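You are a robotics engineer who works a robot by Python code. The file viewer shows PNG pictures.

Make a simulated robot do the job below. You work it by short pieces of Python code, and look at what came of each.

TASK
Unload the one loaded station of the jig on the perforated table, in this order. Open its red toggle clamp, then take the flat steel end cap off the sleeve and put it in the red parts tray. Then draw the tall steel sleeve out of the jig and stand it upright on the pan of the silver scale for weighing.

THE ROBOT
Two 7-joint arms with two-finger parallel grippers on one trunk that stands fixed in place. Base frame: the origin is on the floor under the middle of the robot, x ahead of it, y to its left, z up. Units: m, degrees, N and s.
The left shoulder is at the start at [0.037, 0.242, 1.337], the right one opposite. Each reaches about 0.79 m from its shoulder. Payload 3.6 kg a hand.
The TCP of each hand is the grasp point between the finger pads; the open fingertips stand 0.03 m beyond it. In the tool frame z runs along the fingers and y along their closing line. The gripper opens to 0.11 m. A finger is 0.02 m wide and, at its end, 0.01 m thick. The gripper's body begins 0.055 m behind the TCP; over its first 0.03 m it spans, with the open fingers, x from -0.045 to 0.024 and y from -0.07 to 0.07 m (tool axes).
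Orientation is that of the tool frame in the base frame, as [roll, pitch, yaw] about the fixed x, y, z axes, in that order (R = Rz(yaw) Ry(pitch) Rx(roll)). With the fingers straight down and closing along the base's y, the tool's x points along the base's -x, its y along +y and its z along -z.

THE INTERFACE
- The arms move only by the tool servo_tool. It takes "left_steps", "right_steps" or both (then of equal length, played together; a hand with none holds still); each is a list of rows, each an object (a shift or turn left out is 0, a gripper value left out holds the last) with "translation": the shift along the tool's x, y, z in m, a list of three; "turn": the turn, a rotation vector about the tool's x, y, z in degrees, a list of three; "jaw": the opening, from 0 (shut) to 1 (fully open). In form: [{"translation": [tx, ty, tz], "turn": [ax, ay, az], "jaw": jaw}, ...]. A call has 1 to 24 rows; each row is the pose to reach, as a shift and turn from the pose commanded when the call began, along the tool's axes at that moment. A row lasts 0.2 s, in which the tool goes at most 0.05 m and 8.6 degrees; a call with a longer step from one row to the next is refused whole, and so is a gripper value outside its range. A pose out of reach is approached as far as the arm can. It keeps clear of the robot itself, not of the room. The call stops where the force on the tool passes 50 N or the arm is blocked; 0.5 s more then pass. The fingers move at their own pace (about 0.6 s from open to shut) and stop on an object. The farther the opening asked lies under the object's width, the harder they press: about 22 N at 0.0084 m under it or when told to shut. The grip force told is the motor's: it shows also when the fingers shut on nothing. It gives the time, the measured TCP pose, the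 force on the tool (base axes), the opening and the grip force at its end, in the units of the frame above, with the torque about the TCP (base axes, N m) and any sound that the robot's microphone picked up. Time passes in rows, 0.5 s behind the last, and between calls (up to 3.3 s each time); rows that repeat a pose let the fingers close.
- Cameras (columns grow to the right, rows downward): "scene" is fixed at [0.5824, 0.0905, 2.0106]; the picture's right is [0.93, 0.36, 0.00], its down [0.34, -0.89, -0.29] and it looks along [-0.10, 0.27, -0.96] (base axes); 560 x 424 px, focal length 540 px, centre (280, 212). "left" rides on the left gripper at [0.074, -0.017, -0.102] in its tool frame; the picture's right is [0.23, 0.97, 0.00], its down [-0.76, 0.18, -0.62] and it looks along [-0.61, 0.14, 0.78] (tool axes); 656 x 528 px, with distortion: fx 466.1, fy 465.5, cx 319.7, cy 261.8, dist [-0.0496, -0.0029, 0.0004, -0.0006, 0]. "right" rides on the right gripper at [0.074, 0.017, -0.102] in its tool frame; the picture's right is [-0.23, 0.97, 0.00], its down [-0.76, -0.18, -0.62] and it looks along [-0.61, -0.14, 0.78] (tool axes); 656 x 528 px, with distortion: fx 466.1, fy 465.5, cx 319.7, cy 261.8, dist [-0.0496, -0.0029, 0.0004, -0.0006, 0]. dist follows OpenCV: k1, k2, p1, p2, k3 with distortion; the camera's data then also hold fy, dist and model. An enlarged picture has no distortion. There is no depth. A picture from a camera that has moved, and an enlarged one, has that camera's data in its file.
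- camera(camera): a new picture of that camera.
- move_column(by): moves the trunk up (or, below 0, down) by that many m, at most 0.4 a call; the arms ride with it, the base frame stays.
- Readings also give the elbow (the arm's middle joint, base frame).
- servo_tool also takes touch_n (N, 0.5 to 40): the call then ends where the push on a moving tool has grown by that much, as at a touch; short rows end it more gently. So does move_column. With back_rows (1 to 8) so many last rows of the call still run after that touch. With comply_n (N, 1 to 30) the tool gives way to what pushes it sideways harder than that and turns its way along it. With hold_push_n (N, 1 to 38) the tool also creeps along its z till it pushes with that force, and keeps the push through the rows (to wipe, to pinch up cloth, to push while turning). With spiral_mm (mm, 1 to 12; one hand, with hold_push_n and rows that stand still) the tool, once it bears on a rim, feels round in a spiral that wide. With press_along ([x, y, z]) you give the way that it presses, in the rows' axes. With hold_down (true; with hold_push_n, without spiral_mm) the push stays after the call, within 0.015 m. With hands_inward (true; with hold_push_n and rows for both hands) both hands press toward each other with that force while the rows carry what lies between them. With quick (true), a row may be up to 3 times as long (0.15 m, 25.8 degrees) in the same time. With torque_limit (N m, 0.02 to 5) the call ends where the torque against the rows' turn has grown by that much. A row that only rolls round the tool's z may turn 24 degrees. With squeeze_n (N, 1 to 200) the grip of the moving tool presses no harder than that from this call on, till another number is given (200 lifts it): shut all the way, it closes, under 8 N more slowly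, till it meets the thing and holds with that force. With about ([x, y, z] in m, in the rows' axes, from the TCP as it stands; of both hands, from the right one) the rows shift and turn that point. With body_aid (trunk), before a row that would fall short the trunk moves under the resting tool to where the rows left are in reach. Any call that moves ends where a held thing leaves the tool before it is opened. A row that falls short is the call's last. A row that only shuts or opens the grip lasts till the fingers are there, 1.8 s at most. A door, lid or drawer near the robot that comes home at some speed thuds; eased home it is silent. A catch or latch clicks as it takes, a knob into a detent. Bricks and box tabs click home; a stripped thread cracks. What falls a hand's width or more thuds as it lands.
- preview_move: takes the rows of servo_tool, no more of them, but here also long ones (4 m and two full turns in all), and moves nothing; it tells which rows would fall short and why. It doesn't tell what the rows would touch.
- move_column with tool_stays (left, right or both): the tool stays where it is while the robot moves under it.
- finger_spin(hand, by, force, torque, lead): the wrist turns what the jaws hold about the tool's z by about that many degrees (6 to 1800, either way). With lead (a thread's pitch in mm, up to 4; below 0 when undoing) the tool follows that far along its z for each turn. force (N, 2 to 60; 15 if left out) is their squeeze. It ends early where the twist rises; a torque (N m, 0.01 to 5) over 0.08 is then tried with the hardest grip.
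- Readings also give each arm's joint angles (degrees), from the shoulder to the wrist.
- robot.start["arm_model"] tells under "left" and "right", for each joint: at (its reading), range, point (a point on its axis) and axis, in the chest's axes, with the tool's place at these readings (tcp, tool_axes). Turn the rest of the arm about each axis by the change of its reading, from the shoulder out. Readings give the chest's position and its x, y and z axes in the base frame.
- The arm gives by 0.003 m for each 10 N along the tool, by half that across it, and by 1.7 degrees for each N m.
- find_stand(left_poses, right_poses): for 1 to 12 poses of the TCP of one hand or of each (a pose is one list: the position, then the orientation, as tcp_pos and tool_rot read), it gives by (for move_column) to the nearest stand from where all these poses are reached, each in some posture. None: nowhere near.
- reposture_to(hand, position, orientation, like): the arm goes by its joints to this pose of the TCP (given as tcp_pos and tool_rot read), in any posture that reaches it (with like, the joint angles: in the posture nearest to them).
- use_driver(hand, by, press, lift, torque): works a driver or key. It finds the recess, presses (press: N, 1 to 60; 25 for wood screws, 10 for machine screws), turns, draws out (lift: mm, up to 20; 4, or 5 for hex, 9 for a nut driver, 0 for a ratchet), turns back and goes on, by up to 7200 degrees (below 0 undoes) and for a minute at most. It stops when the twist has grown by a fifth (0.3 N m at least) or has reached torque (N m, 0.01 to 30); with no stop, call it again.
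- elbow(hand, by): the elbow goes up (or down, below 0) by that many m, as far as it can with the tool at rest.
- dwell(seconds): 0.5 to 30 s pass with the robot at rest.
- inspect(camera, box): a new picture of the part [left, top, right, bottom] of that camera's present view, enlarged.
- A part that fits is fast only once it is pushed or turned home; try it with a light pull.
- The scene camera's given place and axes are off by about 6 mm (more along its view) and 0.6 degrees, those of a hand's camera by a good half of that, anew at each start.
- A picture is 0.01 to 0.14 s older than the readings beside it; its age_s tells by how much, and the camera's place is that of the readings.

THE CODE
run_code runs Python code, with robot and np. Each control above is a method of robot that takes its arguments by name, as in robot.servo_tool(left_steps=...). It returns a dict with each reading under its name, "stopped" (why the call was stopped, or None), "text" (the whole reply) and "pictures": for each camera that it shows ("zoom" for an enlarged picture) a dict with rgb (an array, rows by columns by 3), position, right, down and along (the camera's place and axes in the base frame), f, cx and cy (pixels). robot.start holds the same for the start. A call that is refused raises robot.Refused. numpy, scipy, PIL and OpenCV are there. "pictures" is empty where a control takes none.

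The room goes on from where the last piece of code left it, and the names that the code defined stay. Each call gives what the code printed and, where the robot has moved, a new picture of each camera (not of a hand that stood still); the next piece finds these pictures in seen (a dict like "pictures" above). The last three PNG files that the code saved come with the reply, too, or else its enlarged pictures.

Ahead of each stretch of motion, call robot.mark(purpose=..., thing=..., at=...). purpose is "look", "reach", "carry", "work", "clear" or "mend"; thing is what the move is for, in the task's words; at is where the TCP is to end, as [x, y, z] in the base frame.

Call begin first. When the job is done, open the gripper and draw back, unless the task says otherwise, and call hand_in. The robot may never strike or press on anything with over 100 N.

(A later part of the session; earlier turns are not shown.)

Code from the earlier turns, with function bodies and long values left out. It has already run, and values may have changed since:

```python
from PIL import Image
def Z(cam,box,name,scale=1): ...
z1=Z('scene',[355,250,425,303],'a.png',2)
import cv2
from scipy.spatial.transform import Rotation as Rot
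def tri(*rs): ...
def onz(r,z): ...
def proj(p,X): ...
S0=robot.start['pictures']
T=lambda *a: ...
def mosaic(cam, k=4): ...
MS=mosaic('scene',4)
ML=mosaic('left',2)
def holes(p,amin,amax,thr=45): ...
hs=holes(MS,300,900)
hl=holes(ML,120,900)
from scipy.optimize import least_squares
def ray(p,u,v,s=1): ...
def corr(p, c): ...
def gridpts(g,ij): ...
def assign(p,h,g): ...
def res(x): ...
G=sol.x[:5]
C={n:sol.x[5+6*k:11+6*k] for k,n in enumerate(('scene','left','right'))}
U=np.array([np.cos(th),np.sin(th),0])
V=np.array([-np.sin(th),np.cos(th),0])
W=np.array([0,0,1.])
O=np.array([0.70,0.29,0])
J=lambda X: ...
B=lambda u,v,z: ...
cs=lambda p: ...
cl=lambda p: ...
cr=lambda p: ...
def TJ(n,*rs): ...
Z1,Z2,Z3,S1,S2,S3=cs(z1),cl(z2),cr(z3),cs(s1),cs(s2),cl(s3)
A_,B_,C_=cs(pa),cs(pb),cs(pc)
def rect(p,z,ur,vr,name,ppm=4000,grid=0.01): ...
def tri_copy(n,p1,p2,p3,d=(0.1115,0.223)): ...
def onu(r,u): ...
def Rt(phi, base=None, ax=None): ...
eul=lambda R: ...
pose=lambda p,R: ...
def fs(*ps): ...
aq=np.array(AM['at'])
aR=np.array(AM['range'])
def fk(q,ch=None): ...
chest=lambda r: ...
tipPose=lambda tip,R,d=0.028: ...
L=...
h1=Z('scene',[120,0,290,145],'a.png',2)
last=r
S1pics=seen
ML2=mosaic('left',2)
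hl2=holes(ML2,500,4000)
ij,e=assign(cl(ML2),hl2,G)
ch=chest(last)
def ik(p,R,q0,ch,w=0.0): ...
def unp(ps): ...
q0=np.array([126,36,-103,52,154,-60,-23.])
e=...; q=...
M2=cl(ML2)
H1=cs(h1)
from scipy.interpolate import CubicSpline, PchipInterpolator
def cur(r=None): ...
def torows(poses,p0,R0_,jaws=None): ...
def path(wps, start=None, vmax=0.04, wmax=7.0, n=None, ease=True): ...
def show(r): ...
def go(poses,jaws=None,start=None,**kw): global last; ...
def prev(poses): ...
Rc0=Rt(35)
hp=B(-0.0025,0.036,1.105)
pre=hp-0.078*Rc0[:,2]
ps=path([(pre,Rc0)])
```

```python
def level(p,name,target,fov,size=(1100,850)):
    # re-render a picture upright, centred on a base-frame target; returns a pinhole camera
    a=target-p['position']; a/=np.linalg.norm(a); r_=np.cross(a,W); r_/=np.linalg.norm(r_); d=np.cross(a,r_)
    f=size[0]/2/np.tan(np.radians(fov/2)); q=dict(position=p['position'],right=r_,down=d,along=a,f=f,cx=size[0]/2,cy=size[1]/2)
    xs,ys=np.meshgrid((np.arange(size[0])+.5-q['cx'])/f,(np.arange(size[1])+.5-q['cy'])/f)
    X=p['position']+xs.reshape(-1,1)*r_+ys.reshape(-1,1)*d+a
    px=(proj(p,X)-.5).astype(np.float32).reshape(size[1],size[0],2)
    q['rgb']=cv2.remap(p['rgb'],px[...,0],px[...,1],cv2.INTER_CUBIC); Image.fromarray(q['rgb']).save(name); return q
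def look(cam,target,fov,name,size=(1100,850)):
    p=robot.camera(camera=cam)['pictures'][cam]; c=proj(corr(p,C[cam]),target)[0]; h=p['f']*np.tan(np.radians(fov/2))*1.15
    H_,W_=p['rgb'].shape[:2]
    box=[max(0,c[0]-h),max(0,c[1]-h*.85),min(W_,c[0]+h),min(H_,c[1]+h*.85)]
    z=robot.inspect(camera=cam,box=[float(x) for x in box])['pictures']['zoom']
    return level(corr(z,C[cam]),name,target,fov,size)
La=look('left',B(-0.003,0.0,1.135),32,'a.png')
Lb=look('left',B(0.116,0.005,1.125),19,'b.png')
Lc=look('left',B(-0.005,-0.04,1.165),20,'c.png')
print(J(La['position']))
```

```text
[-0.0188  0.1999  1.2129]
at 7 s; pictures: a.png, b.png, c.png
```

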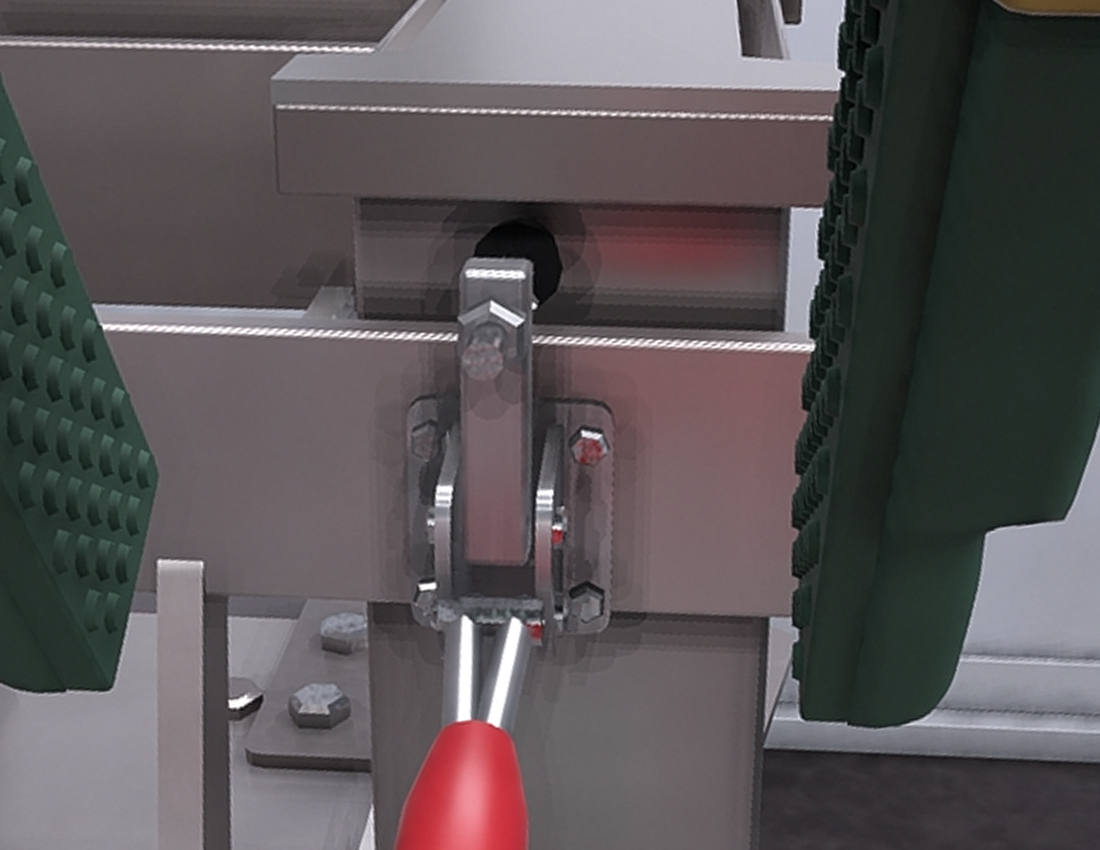

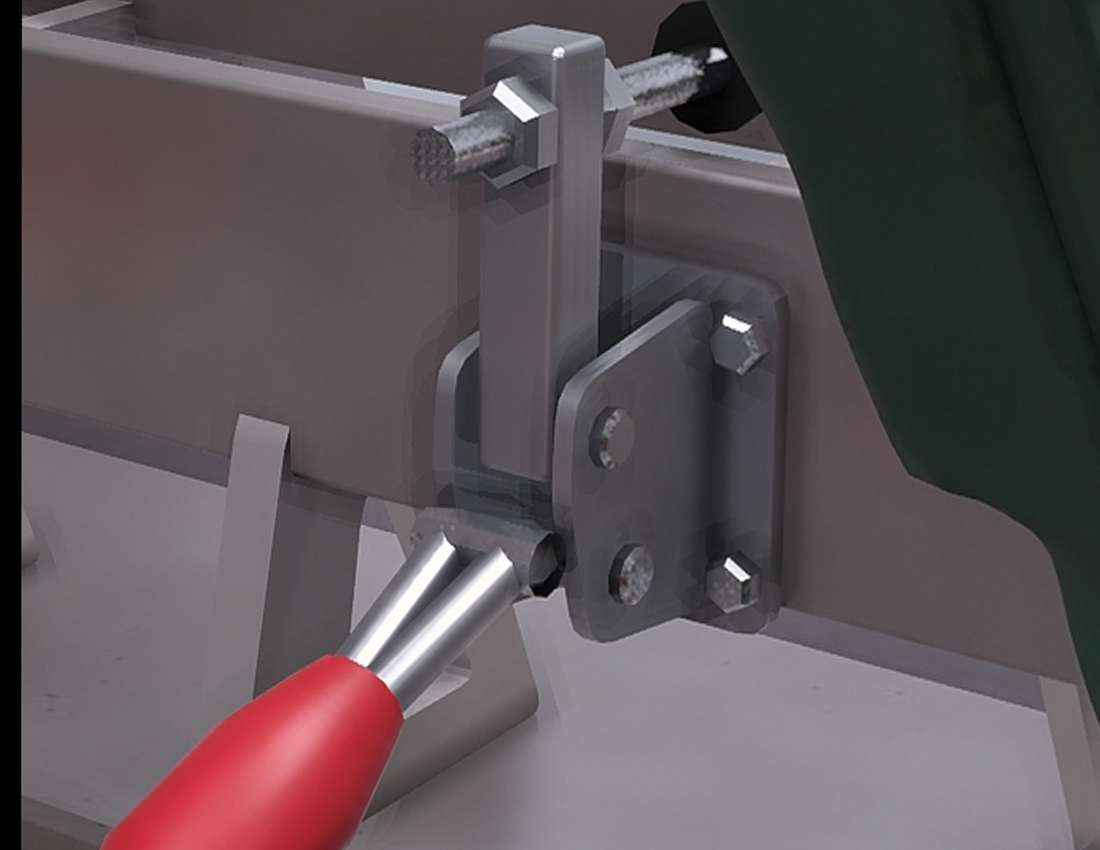

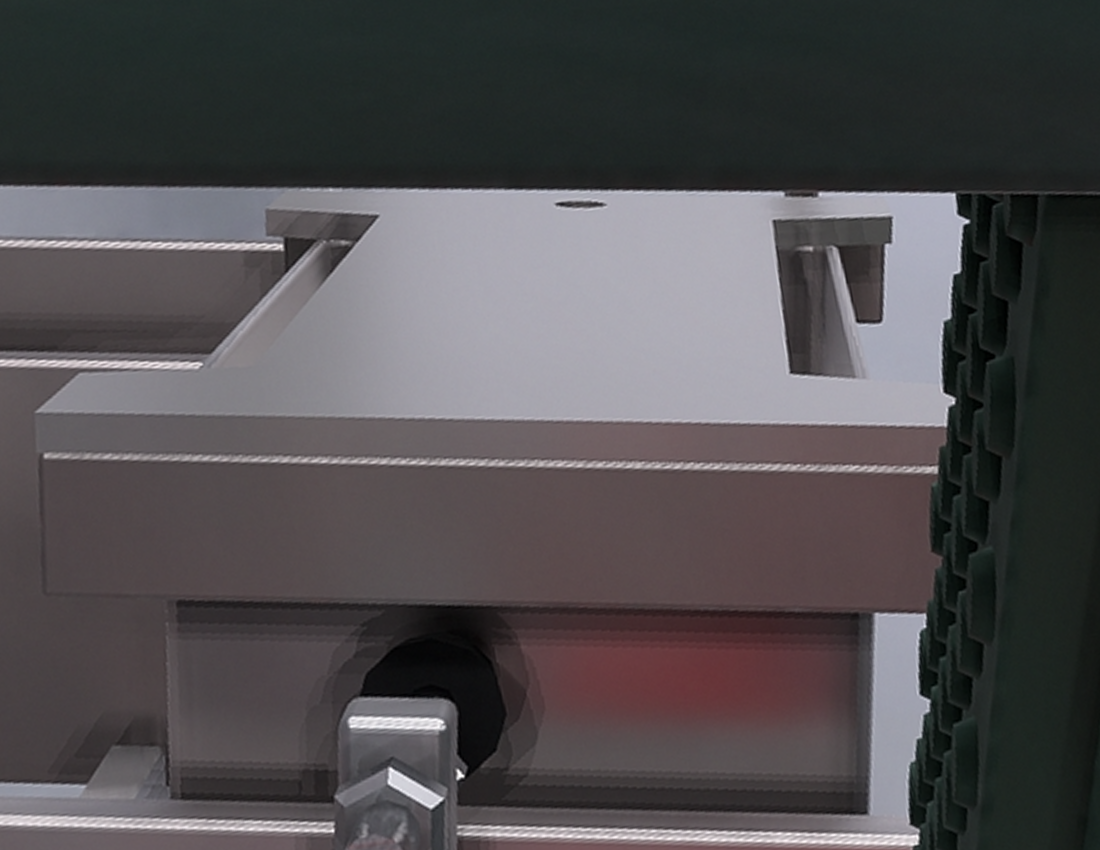

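```python
TJ('cap near +u top',ray(Lc,37,412),ray(S1,651,72,2))
TJ('cap ear +u',ray(Lc,76,374),ray(S1,679,131,2))
TJ('cap waist -u near',ray(Lc,790,374),ray(S1,485,240,2))
TJ('cap waist -u far',ray(Lc,773,220),ray(A_,503,393,2))
TJ('cap waist +u far',ray(Lc,379,215),ray(A_,800,255,2))
TJ('cap ear -u far',ray(Lc,891,217),ray(A_,427,467,2))
TJ('cap ear +u far',ray(Lc,266,209),ray(A_,906,245,2))
TJ('hole',ray(Lc,580,204),ray(A_,694,407,2))
TJ('arm top',ray(La,498,266),ray(Z1,578,482,2))
TJ('spindle end',ray(La,482,360),ray(Z1,505,362,2))
TJ('red base',ray(La,479,728),ray(Z1,388,335,2),ray(Z2,428,594,1.5))
def onv(r,v):
    o,d=r; return J(o+d*(v-(o-O)@V)/(d@V))
vn=-0.0215
for n,uv in {'top':(37,412),'plate bottom':(40,452),'lip bottom':(45,593)}.items(): print(n,onv(ray(Lc,*uv),vn))
for n,uv in {'sleeve +u':(166,640),'sleeve -u':(873,640),'pad':(432,705),'pad top':(432,636)}.items(): print(n,onv(ray(Lc,*uv),-0.039))
print('near rail top',onv(ray(La,700,344),-0.0235),'bottom',onv(ray(La,700,612),-0.0235))
print('crossbar top',onv(ray(Lc,140,746),-0.13), 'far rail',onv(ray(Lc,100,362),-0.136))
TJ('c2 up pivot',ray(Lb,617,437),ray(B_,430,584,2))
TJ('c2 low pivot',ray(Lb,637,575),ray(B_,412,627,2))
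TJ('c2 cross end',ray(Lb,546,564),ray(B_,395,541,2))
TJ('c2 arm top',ray(Lb,545,40),ray(B_,574,517,2))
TJ('c2 spindle end',ray(Lb,433,157),ray(B_,502,415,2))
TJ('c2 pad back',ray(Lb,712,68),ray(B_,657,718,2))
Ld=look('left',B(-0.003,0.03,1.108),22,'a.png')
sc=Z('scene',[320,190,410,300],'b.png',2)
```

```text
cap near +u top [0.7363 0.2951 1.1686] J [ 0.0295 -0.0218  1.1686] [0.0021, 0.0021]
cap ear +u [0.7471 0.2841 1.1685] J [ 0.0295 -0.0372  1.1685] [0.0024, 0.0024]
cap waist -u near [0.7113 0.2418 1.1683] J [-0.0257 -0.0423  1.1683] [0.0019, 0.0019]
cap waist -u far [0.7751 0.1768 1.1685] J [-0.0258 -0.1334  1.1685] [0.0022, 0.0022]
cap waist +u far [0.8051 0.2066 1.1686] J [ 0.0165 -0.1332  1.1686] [0.0024, 0.0024]
cap ear -u far [0.7689 0.1648 1.1684] J [-0.0386 -0.1376  1.1684] [0.0022, 0.0022]
cap ear +u far [0.8172 0.2127 1.1686] J [ 0.0294 -0.1373  1.1686] [0.0024, 0.0024]
hole [0.7979 0.1839 1.1686] J [-0.0045 -0.1443  1.1686] [0.0022, 0.0022]
arm top [0.7046 0.2871 1.1513] J [ 0.0013 -0.0053  1.1513] [0.002, 0.002]
spindle end [0.6948 0.2975 1.1452] J [0.0016 0.009  1.1452] [0.002, 0.002]
red base [0.6876 0.3033 1.1076] J [0.0005 0.0181 1.1076] [0.0029, 0.0018, 0.0026]
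top [ 0.0315 -0.0215  1.1692]
plate bottom [ 0.0314 -0.0215  1.1662]
lip bottom [ 0.0313 -0.0215  1.1556]
sleeve +u [ 0.0256 -0.039   1.1473]
sleeve -u [-0.0306 -0.039   1.1482]
pad [ 0.0043 -0.039   1.1423]
pad top [ 0.0043 -0.039   1.1479]
near rail top [-0.0196 -0.0235  1.137 ] bottom [-0.0207 -0.0235  1.1004]
crossbar top [ 0.0458 -0.13    1.11  ] far rail [ 0.0503 -0.136   1.1523]
c2 up pivot [0.7826 0.3665 1.1212] J [ 0.1126 -0.0033  1.1212] [0.0024, 0.0024]
c2 low pivot [0.7849 0.3644 1.1083] J [ 0.1127 -0.0065  1.1083] [0.0023, 0.0023]
c2 cross end [0.7792 0.3729 1.1123] J [0.1145 0.0036 1.1123] [0.0024, 0.0024]
c2 arm top [0.789  0.371  1.1518] J [ 0.1203 -0.0046  1.1518] [0.0024, 0.0024]
c2 spindle end [0.7791 0.3815 1.1458] J [0.1206 0.0098 1.1458] [0.0023, 0.0023]
c2 pad back [0.8063 0.3537 1.1445] J [ 0.1205 -0.0291  1.1445] [0.0023, 0.0023]
at 7 s; pictures: a.png, b.png
```

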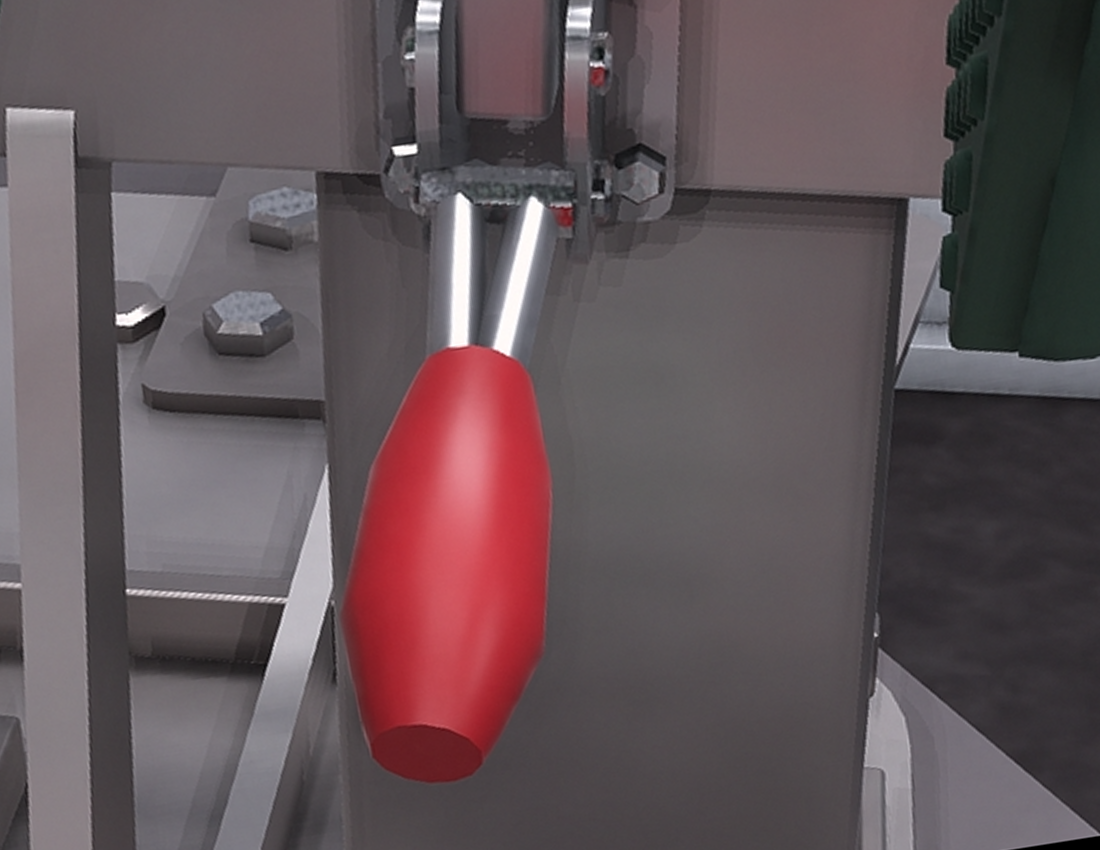

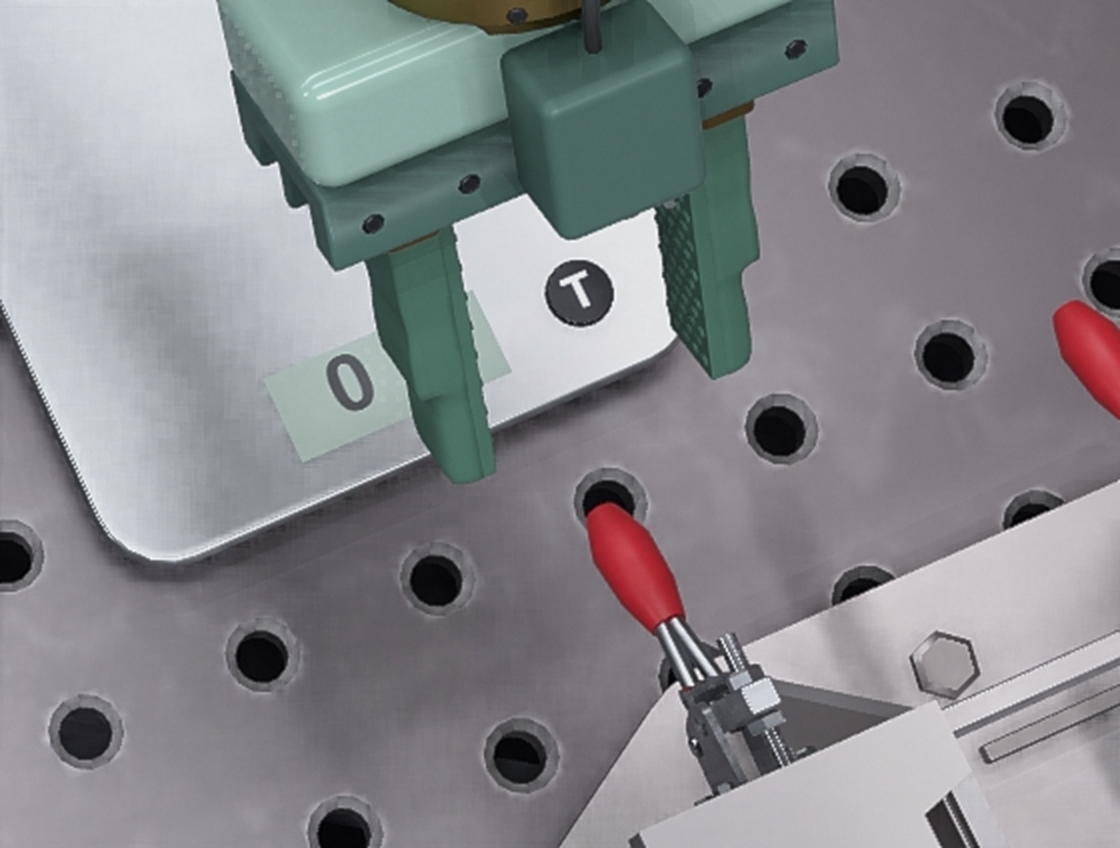

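```python
def uncorr(p,c):
    R2=np.c_[p['right'],p['down'],p['along']]; R=R2@Rot.from_rotvec(c[3:]).as_matrix().T
    q=dict(p); q['position']=p['position']-R@c[:3]; q['right'],q['down'],q['along']=R.T; return q
# store each picture as direction in its physical camera frame
Cold={k:v.copy() for k,v in C.items()}
views={'scene':S0['scene'],'L0':S0['left'],'L1':S1pics['left'],'L2':seen['left']}
def frame(p):
    R=np.c_[p['right'],p['down'],p['along']]; u_,_,v_=np.linalg.svd(R); return np.array(p['position']),u_@v_
def dcam(view,p,u,v,s=1):   # p is a picture corrected with Cold
    c=Cold['scene' if view=='scene' else 'left']; R=frame(corr(views[view],c))[1]
    d=R.T@ray(p,u,v,s)[1]; return view,d[:2]/d[2]
SC=cs(sc); MSc=cs(MS); MLc=cl(ML)
feat={
'htip':[dcam('scene',Z1,243,97,2),dcam('L0',Z2,574,481,1.5),dcam('L2',Ld,427,753)],
'bolt':[dcam('scene',Z1,455,703,2),dcam('L0',Z2,236,631,1.5),dcam('L2',La,586,603)],
'hex':[dcam('scene',Z1,968,425,2),dcam('L0',Z2,802,467,1.5)],
'T':[dcam('scene',S2,820,647,2),dcam('L0',S3,246,563,1.5)],
'H':[dcam('scene',S2,552,409,2),dcam('L0',S3,467,275,1.5),dcam('L1',M2,829,428)],
'cap1':[dcam('L2',Lc,37,412),dcam('scene',S1,651,72,2)],
'cap2':[dcam('L2',Lc,76,374),dcam('scene',S1,679,131,2)],
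'w1':[dcam('L2',Lc,790,374),dcam('scene',S1,485,240,2)],
'w2':[dcam('L2',Lc,773,220),dcam('scene',A_,503,393,2)],
'w3':[dcam('L2',Lc,379,215),dcam('scene',A_,800,255,2)],
'e1':[dcam('L2',Lc,891,217),dcam('scene',A_,427,467,2)],
'e2':[dcam('L2',Lc,266,209),dcam('scene',A_,906,245,2)],
'armtop':[dcam('L2',La,498,266),dcam('scene',Z1,578,482,2)],
'sp':[dcam('L2',La,482,360),dcam('scene',Z1,505,362,2)],
'c2up':[dcam('L2',Lb,617,437),dcam('scene',B_,430,584,2)],
'c2low':[dcam('L2',Lb,637,575),dcam('scene',B_,412,627,2)],
'c2sp':[dcam('L2',Lb,433,157),dcam('scene',B_,502,415,2)],
'trayfl':[dcam('scene',H1,1037,766,2),dcam('L1',M2,1118,292),dcam('L0',S3,654,184,1.5)],
}
hol=[]
for vw,p,h in(('scene',MSc,hs),('L0',MLc,hl)):
    ij,e=assign(p,h,G); hol+=[(dcam(vw,p,x,y),k) for (x,y,_),k in zip(h,ij)]
toolposes={'L0':cur(robot.start),'L1':(np.array([0.4309,0.4119,1.1049]),Rot.from_euler('xyz',[180,-5.7,-179.9],degrees=True).as_matrix()),'L2':cur()}
fing=[(dcam('L2',La,110,690),'L2',1,1,0.0493),(dcam('L2',La,157,475),'L2',-1,1,0.0493),(dcam('L2',La,803,720),'L2',1,-1,0.0493),(dcam('L2',La,795,465),'L2',-1,-1,0.0493),
(dcam('L1',M2,279,231),'L1',1,-1,0.1102),(dcam('L1',M2,281,348),'L1',-1,-1,0.1102),(dcam('L1',M2,1008,385),'L1',1,1,0.1102),(dcam('L1',M2,957,480),'L1',-1,1,0.1102),
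(dcam('scene',SC,495,472,2),'L2',-1,-1,0.0493),(dcam('scene',SC,712,378,2),'L2',-1,1,0.0493)]
holT=[(dcam('L1',M2,747,94),(-2,7)),(dcam('L1',M2,586,201),(-2,6)),(dcam('L1',M2,441,296),(-2,5)),(dcam('L1',M2,311,382),(-2,4))]
for (vw,d),k in holT: print(k,proj(M2,gridpts(G,k)))
def BA():
    names=list(feat); lv=[v for v in views if v!='scene']
    def cams(x):
        out={}; cS=x[5:11]; cL=x[11:17]; tp={}
        out['scene']=frame(corr(views['scene'],cS))
        for i,v in enumerate(lv):
            e=x[20+6*i:26+6*i]; p,R=frame(corr(views[v],cL)); t0,Rt0=toolposes[v]; dR=Rot.from_rotvec(e[3:]).as_matrix()
            out[v]=(t0+e[:3]+dR@(p-t0),dR@R); tp[v]=(t0+e[:3],dR@Rt0)
        return out,tp
    n0=20+6*len(lv)
    def res(x):
        cm,tp=cams(x); r=[[(x[4]-0.05)/0.0005],x[5:11]/np.array([.005,.005,.009,.007,.007,.007]),x[11:17]/np.array([.003,.003,.004,.005,.005,.005]),(x[17:20]-[0.0095,0.03,0])/[0.001,0.0007,0.001]]
        for i in range(len(lv)): r.append(x[20+6*i:26+6*i]/np.array([.0007]*3+[.002]*3))
        def e(ob,X,sg):
            p,R=cm[ob[0]]; d=R.T@(X-p); return (d[:2]/d[2]-ob[1])*d[2]/sg
        for ob,k in hol: r.append(e(ob,gridpts(x[:5],k)[0],0.0006))
        for ob,k in holT: r.append(e(ob,gridpts(x[:5],k)[0]+[0,0,0.002],0.001))
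        for i,n in enumerate(names):
            for ob in feat[n]: r.append(e(ob,x[n0+3*i:n0+3*i+3],0.0003))
        for ob,v,sx,sy,w in fing:
            t0,R=tp[v]; r.append(e(ob,t0+R@np.array([sx*x[17],sy*(w/2+x[19]),x[18]]),0.0004))
        return np.concatenate(r)
    x0=np.r_[G,C['scene'],C['left'],0.0095,0.03,0,np.zeros(6*len(lv))]
    cm,_=cams(x0)
    for n in names:
        x0=np.r_[x0,tri(*[(cm[v][0],cm[v][1]@np.r_[d,1]/np.linalg.norm(np.r_[d,1])) for v,d in feat[n]])[0]]
    s=least_squares(res,x0,loss='soft_l1',x_scale=0.001,max_nfev=30); x=s.x
    print('rms',np.sqrt(np.mean(s.fun**2)),'grid',x[:5],np.degrees(x[3])); print('scene',x[5:11],'left',x[11:17],'finger',x[17:20])
    for i,v in enumerate(lv): print(v,x[20+6*i:26+6*i])
    print('fing res',np.round(s.fun[-2*len(fing):],1))
    PT={n:x[n0+3*i:n0+3*i+3] for i,n in enumerate(names)}
    for n in names: print(n,J(PT[n]))
    return x,PT
x,PT=BA()
```

```text
(-2, 7) [[928.3766 -34.0594]]
(-2, 6) [[746.9001  86.1146]]
(-2, 5) [[585.3275 193.1082]]
(-2, 4) [[440.5545 288.9771]]
rms 4.574202488812921 grid [0.6849 0.2937 0.9487 0.7845 0.0498] 44.949969894830716
scene [ 0.0065 -0.0021 -0.0008 -0.0099  0.0033 -0.0087] left [-0.      0.0004  0.0059 -0.0104 -0.0054  0.0044] finger [0.0095 0.0298 0.0007]
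L0 [ 0.0007 -0.0003  0.0001 -0.0006 -0.0011  0.0014]
L1 [-0.0001  0.0002 -0.001   0.0005  0.0002 -0.006 ]
L2 [-0.0007  0.      0.0007  0.0002 -0.0003  0.0003]
fing res [ 0.3  0.2  0.3  0.4  1.   0.8  0.7 -5.4 -2.  -0.4 -2.   0.2 -0.2 -0.6
 -0.8 -0.4  1.3 -1.   0.6  0.3]
htip [0.0038 0.0465 1.0934]
bolt [-0.0057 -0.0218  1.1026]
hex [ 0.0998 -0.0097  0.9622]
T [0.0536 0.1144 0.9695]
H [-0.0213  0.2895  0.9678]
cap1 [ 0.0323 -0.0252  1.1671]
cap2 [ 0.0324 -0.0405  1.167 ]
w1 [-0.0224 -0.0456  1.167 ]
w2 [-0.0219 -0.1361  1.1671]
w3 [ 0.0201 -0.1358  1.1672]
e1 [-0.0346 -0.1403  1.1671]
e2 [ 0.0329 -0.1399  1.1672]
armtop [ 0.0041 -0.0087  1.1501]
sp [0.0043 0.0055 1.1441]
c2up [ 0.1148 -0.0067  1.1197]
c2low [ 0.115  -0.0098  1.1069]
c2sp [0.1229 0.0063 1.144 ]
trayfl [-0.0092  0.3766  0.9555]
at 7 s; pictures: none, as the robot has not moved
```

```python
holT=[(ob,(k[0],k[1]-1)) for ob,k in holT]
fing=[f for i,f in enumerate(fing) if i!=3]
x,PT=BA()
```

```text
rms 0.3232846884412713 grid [0.6856 0.2935 0.9462 0.7835 0.0501] 44.88880243738776
scene [ 0.0055 -0.0025 -0.0059 -0.0102  0.0037 -0.0076] left [-0.0002  0.0009  0.0047 -0.0085 -0.005   0.0036] finger [0.0095 0.0299 0.001 ]
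L0 [ 0.0004  0.0001  0.0002  0.0009 -0.0013  0.0002]
L1 [-0.0001 -0.0002 -0.0002 -0.0004  0.0001 -0.0004]
L2 [-0.0003  0.      0.      0.0005 -0.0001 -0.0001]
fing res [ 0.4  0.2  0.6  0.1  1.2  0.8 -1.  -0.4 -1.  -0.1 -0.7 -0.6 -1.1 -0.7
  1.1 -0.9  0.7  0.2]
htip [0.0041 0.0461 1.0922]
bolt [-0.0055 -0.0226  1.1013]
hex [ 0.1009 -0.0106  0.9595]
T [0.0544 0.1144 0.9673]
H [-0.0211  0.2902  0.9671]
cap1 [ 0.0328 -0.0261  1.1664]
cap2 [ 0.0328 -0.0415  1.1664]
w1 [-0.0223 -0.0466  1.1664]
w2 [-0.0218 -0.1377  1.1663]
w3 [ 0.0204 -0.1375  1.1663]
e1 [-0.0346 -0.142   1.1662]
e2 [ 0.0333 -0.1416  1.1663]
armtop [ 0.0044 -0.0095  1.1494]
sp [0.0045 0.0048 1.1433]
c2up [ 0.116  -0.0076  1.1185]
c2low [ 0.1161 -0.0107  1.1056]
c2sp [0.1241 0.0055 1.1431]
trayfl [-0.0086  0.3783  0.9533]
at 7 s; pictures: none, as the robot has not moved
```

```python
G=x[:5].copy(); C['scene']=x[5:11].copy(); C['left']=x[11:17].copy()
uc=0.0043; piv=B(uc,-0.011,1.1056); hp=B(uc,0.033,1.0972)
Rg=Rt(22); pg=hp-0.017*Rg[:,2]
ps=path([(pg-0.03*Rg[:,2],Rt(25)),(pg,Rg)],vmax=0.016,wmax=4); prev(ps)
robot.mark(purpose='reach',thing='red toggle clamp',at=[float(v) for v in pg])
jw=list(np.linspace(0.45,0.30,len(ps)+1)[1:])
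go(ps+[ps[-1]],jaws=jw+[0.0]);
La2=look('left',B(uc,0.02,1.11),35,'a.png')
```

```text
6 every row is in reach
stopped None | J [0.0052 0.0388 1.1103] rot [-180.0, 22.2, 134.6] | F(u,v,z) [ 5.5 -0.9  0. ] T [-0.03 -0.04  0.12] | w 0.0105 gf 22.5 | q [123.8, 36.8, -97.2, 49.5, 143.8, -104.4, 1.6] chest [0.0796, 0.001, 1.1168]
["left joints allow a turn about the tool's z of: [190.0, -180.0]"]
at 9 s; pictures: scene, left, a.png
```

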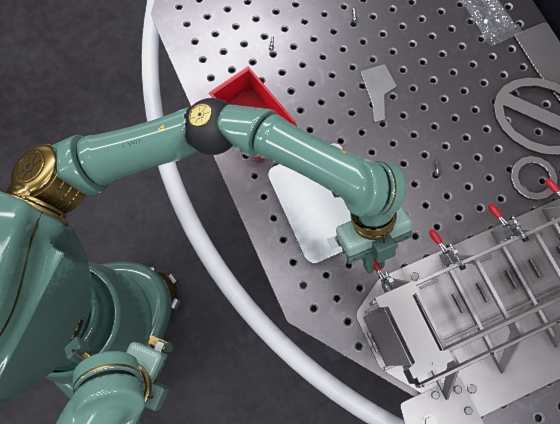

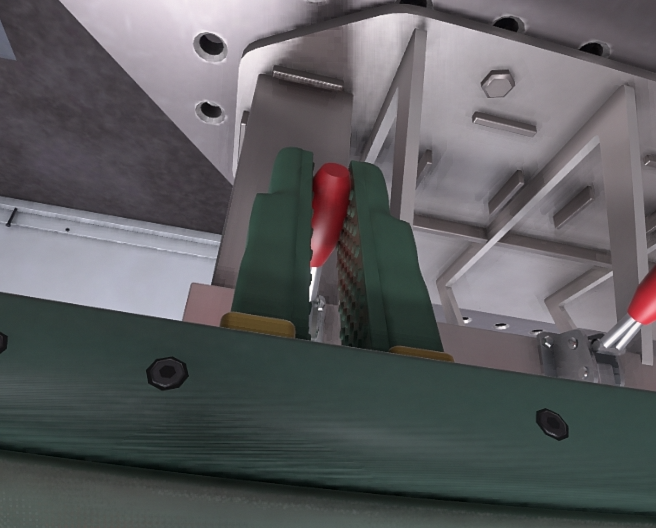

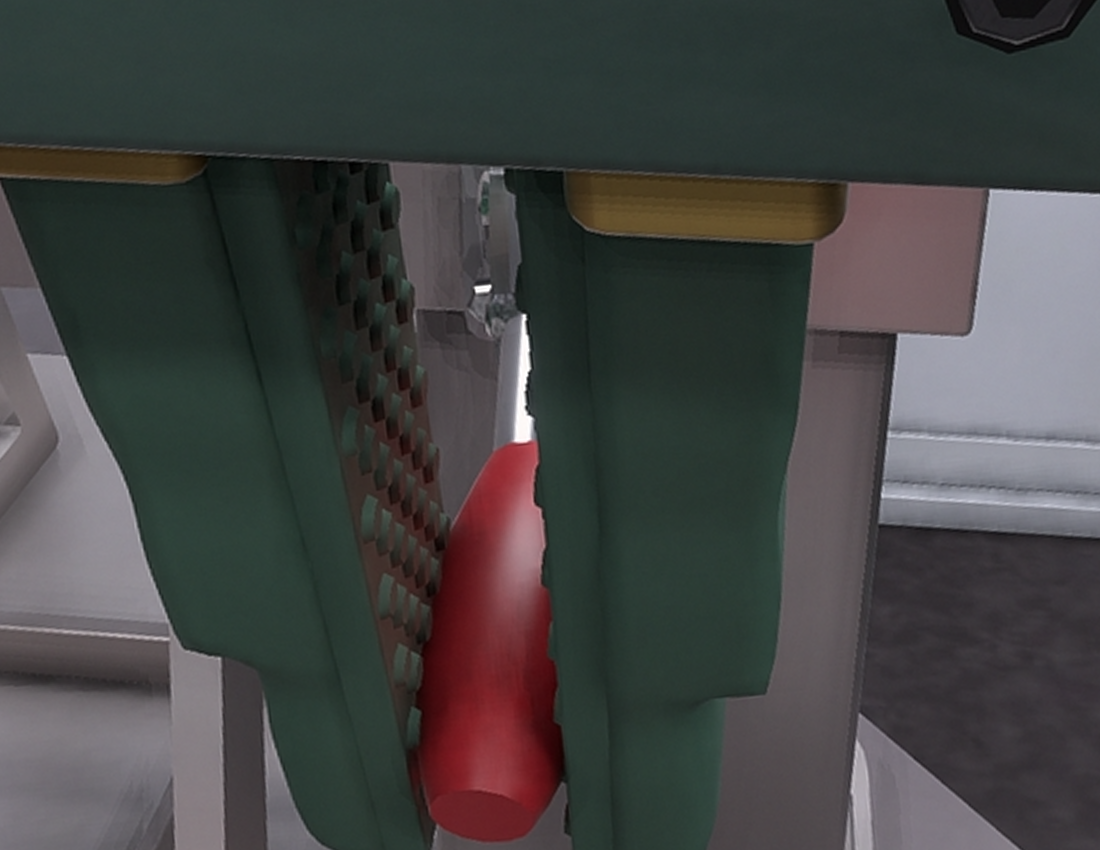

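```python
def arc(p0,Rs,angs,hand_angs,gp,du=0):
    out=[]; off=Rs.T@(gp-p0)
    for i,(a_,h_) in enumerate(zip(angs,hand_angs)):
        Ra=Rot.from_rotvec(-U*np.radians(a_)).as_matrix(); Rh=Rot.from_rotvec(-U*np.radians(h_)).as_matrix()@Rs
        g_=piv+Ra@(gp-piv)+U*du*min(1,(i+1)/2); out.append((g_-Rh@off,Rh))
    return out
p0,Rs=cur(); an=[2,5,10,15,20,25,30]
ps=arc(p0,Rs,an,an,hp,du=0.001)
robot.mark(purpose='work',thing='red toggle clamp',at=[float(v) for v in ps[-1][0]])
go(ps,touch_n=30);
sc=Z('scene',[345,235,445,335],'a.png',2)
Lb2=look('left',B(uc,-0.01,1.13),40,'b.png')
```

```text
stopped None | J [0.0044 0.039  1.0948] rot [179.5, 52.7, 134.7] | F(u,v,z) [ 3.8  7.5 15.1] T [-0.09  0.01  0.1 ] | w 0.0104 gf 22.3 | q [110.5, 56.1, -84.1, 73.2, 134.9, -66.5, -14.5] chest [0.0757, 0.0007, 1.1178]
["left joints allow a turn about the tool's z of: [170.0, -200.0]"]
at 11 s; pictures: scene, left, a.png, b.png
```

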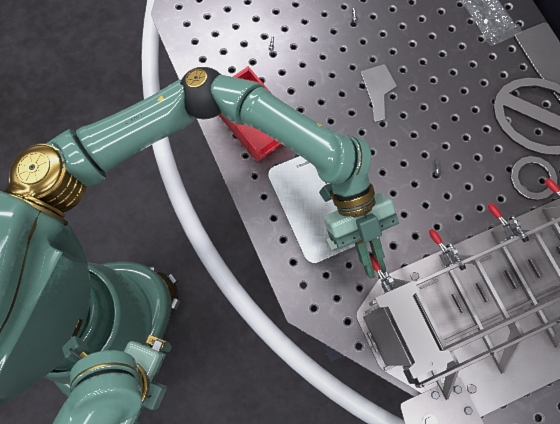

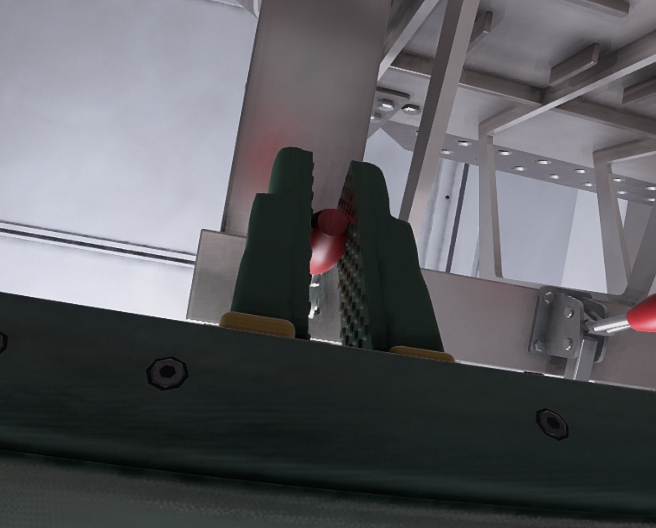

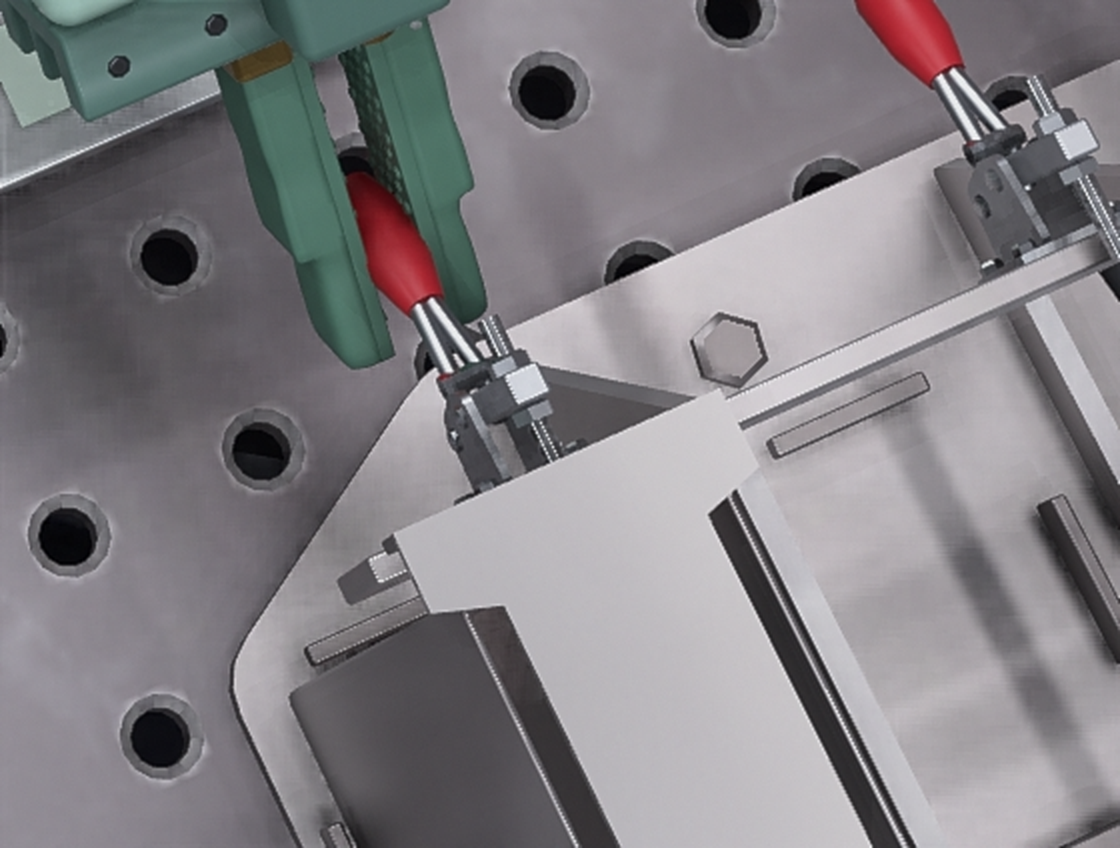

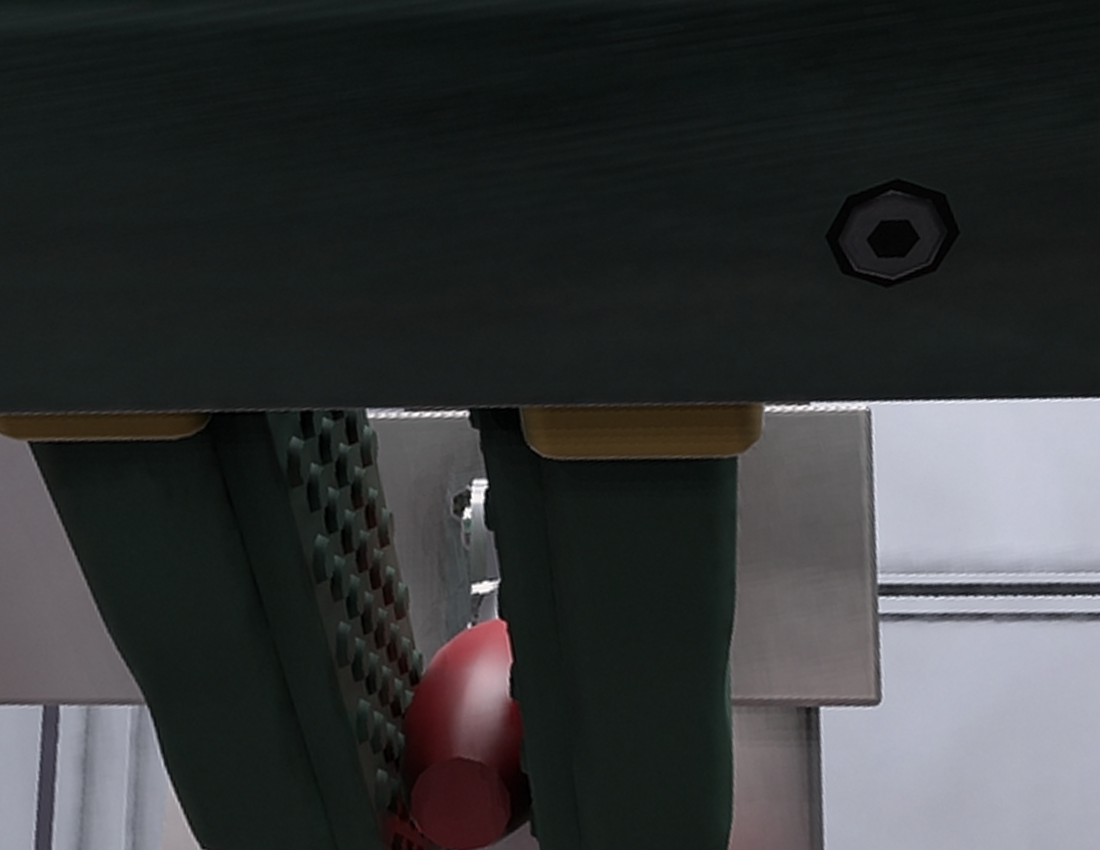

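```python
z1b=Z('scene',[355,250,425,303],'b.png',2)
A0=cv2.cvtColor(z1['rgb'],cv2.COLOR_RGB2GRAY); A1=cv2.cvtColor(z1b['rgb'],cv2.COLOR_RGB2GRAY)
Image.fromarray(np.dstack([A0,A1,A1])).resize((1120,848),Image.LANCZOS).save('a.png')
Le=look('left',B(0.124,-0.005,1.118),16,'c.png')
print(J(Le['position']))
```

```text
[-0.013   0.1597  1.0994]
at 11 s; pictures: b.png, a.png, c.png
```

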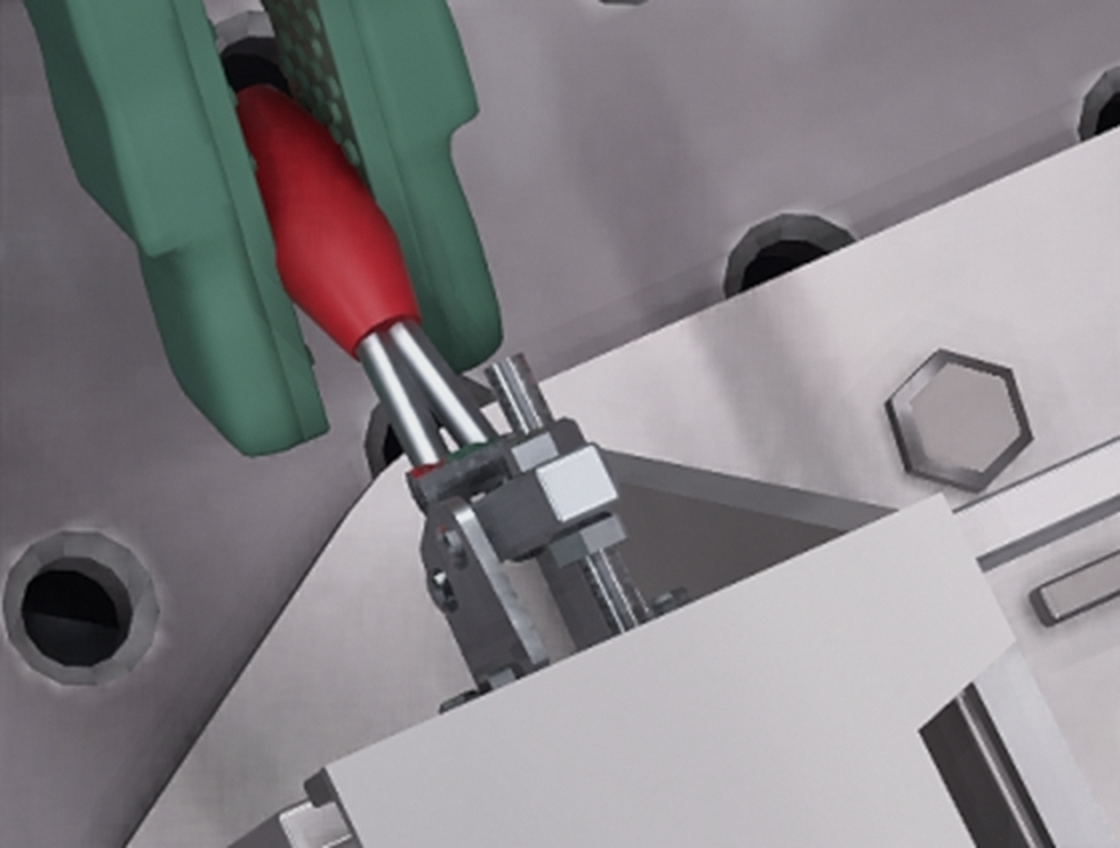

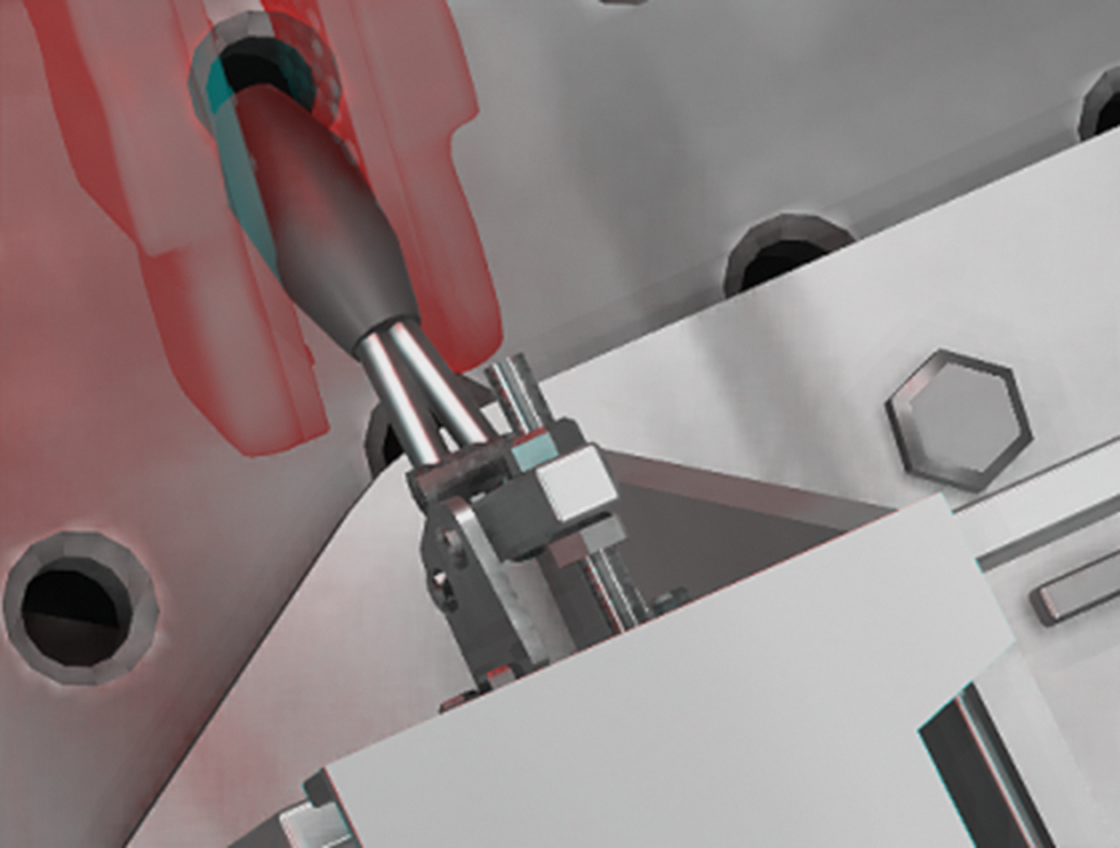

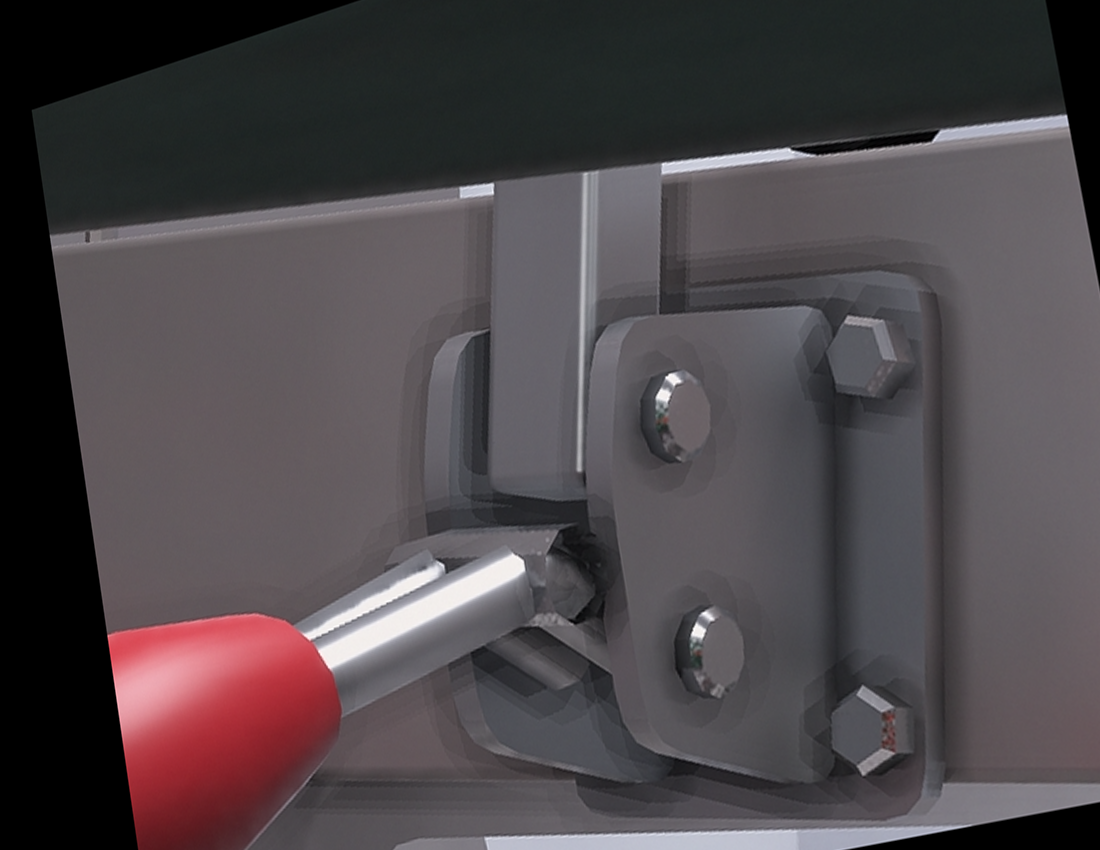

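```python
print('target was',J(ps[-1][0]),'measured',J(cur()[0]))
cmd=ps[-1]
p0,Rs=cur(); an=[0,-3,-7,-11,-15,-19,-23]
ps=arc(p0,Rs,an,an,hp,du=0.001)
robot.mark(purpose='work',thing='red toggle clamp',at=[float(v) for v in ps[-1][0]])
go(ps,start=cmd,touch_n=40);
print('target',J(ps[-1][0]))
sc=Z('scene',[345,235,445,335],'a.png',2)
Lb2=look('left',B(uc,-0.01,1.13),40,'b.png')
```

```text
target was [0.0062 0.0345 1.0848] measured [0.0044 0.039  1.0948]
stopped None | J [0.005  0.0385 1.1098] rot [179.5, 29.5, 134.8] | F(u,v,z) [  0.5   1.1 -11. ] T [0.09 0.09 0.2 ] | w 0.0104 gf 22.1 | q [123.1, 42.5, -94.9, 57.7, 140.6, -95.1, -0.3] chest [0.0804, 0.0008, 1.1146]
["left joints allow a turn about the tool's z of: [180.0, -180.0]"]
target [0.0054 0.0392 1.1152]
at 13 s; pictures: scene, right, left, a.png, b.png
```

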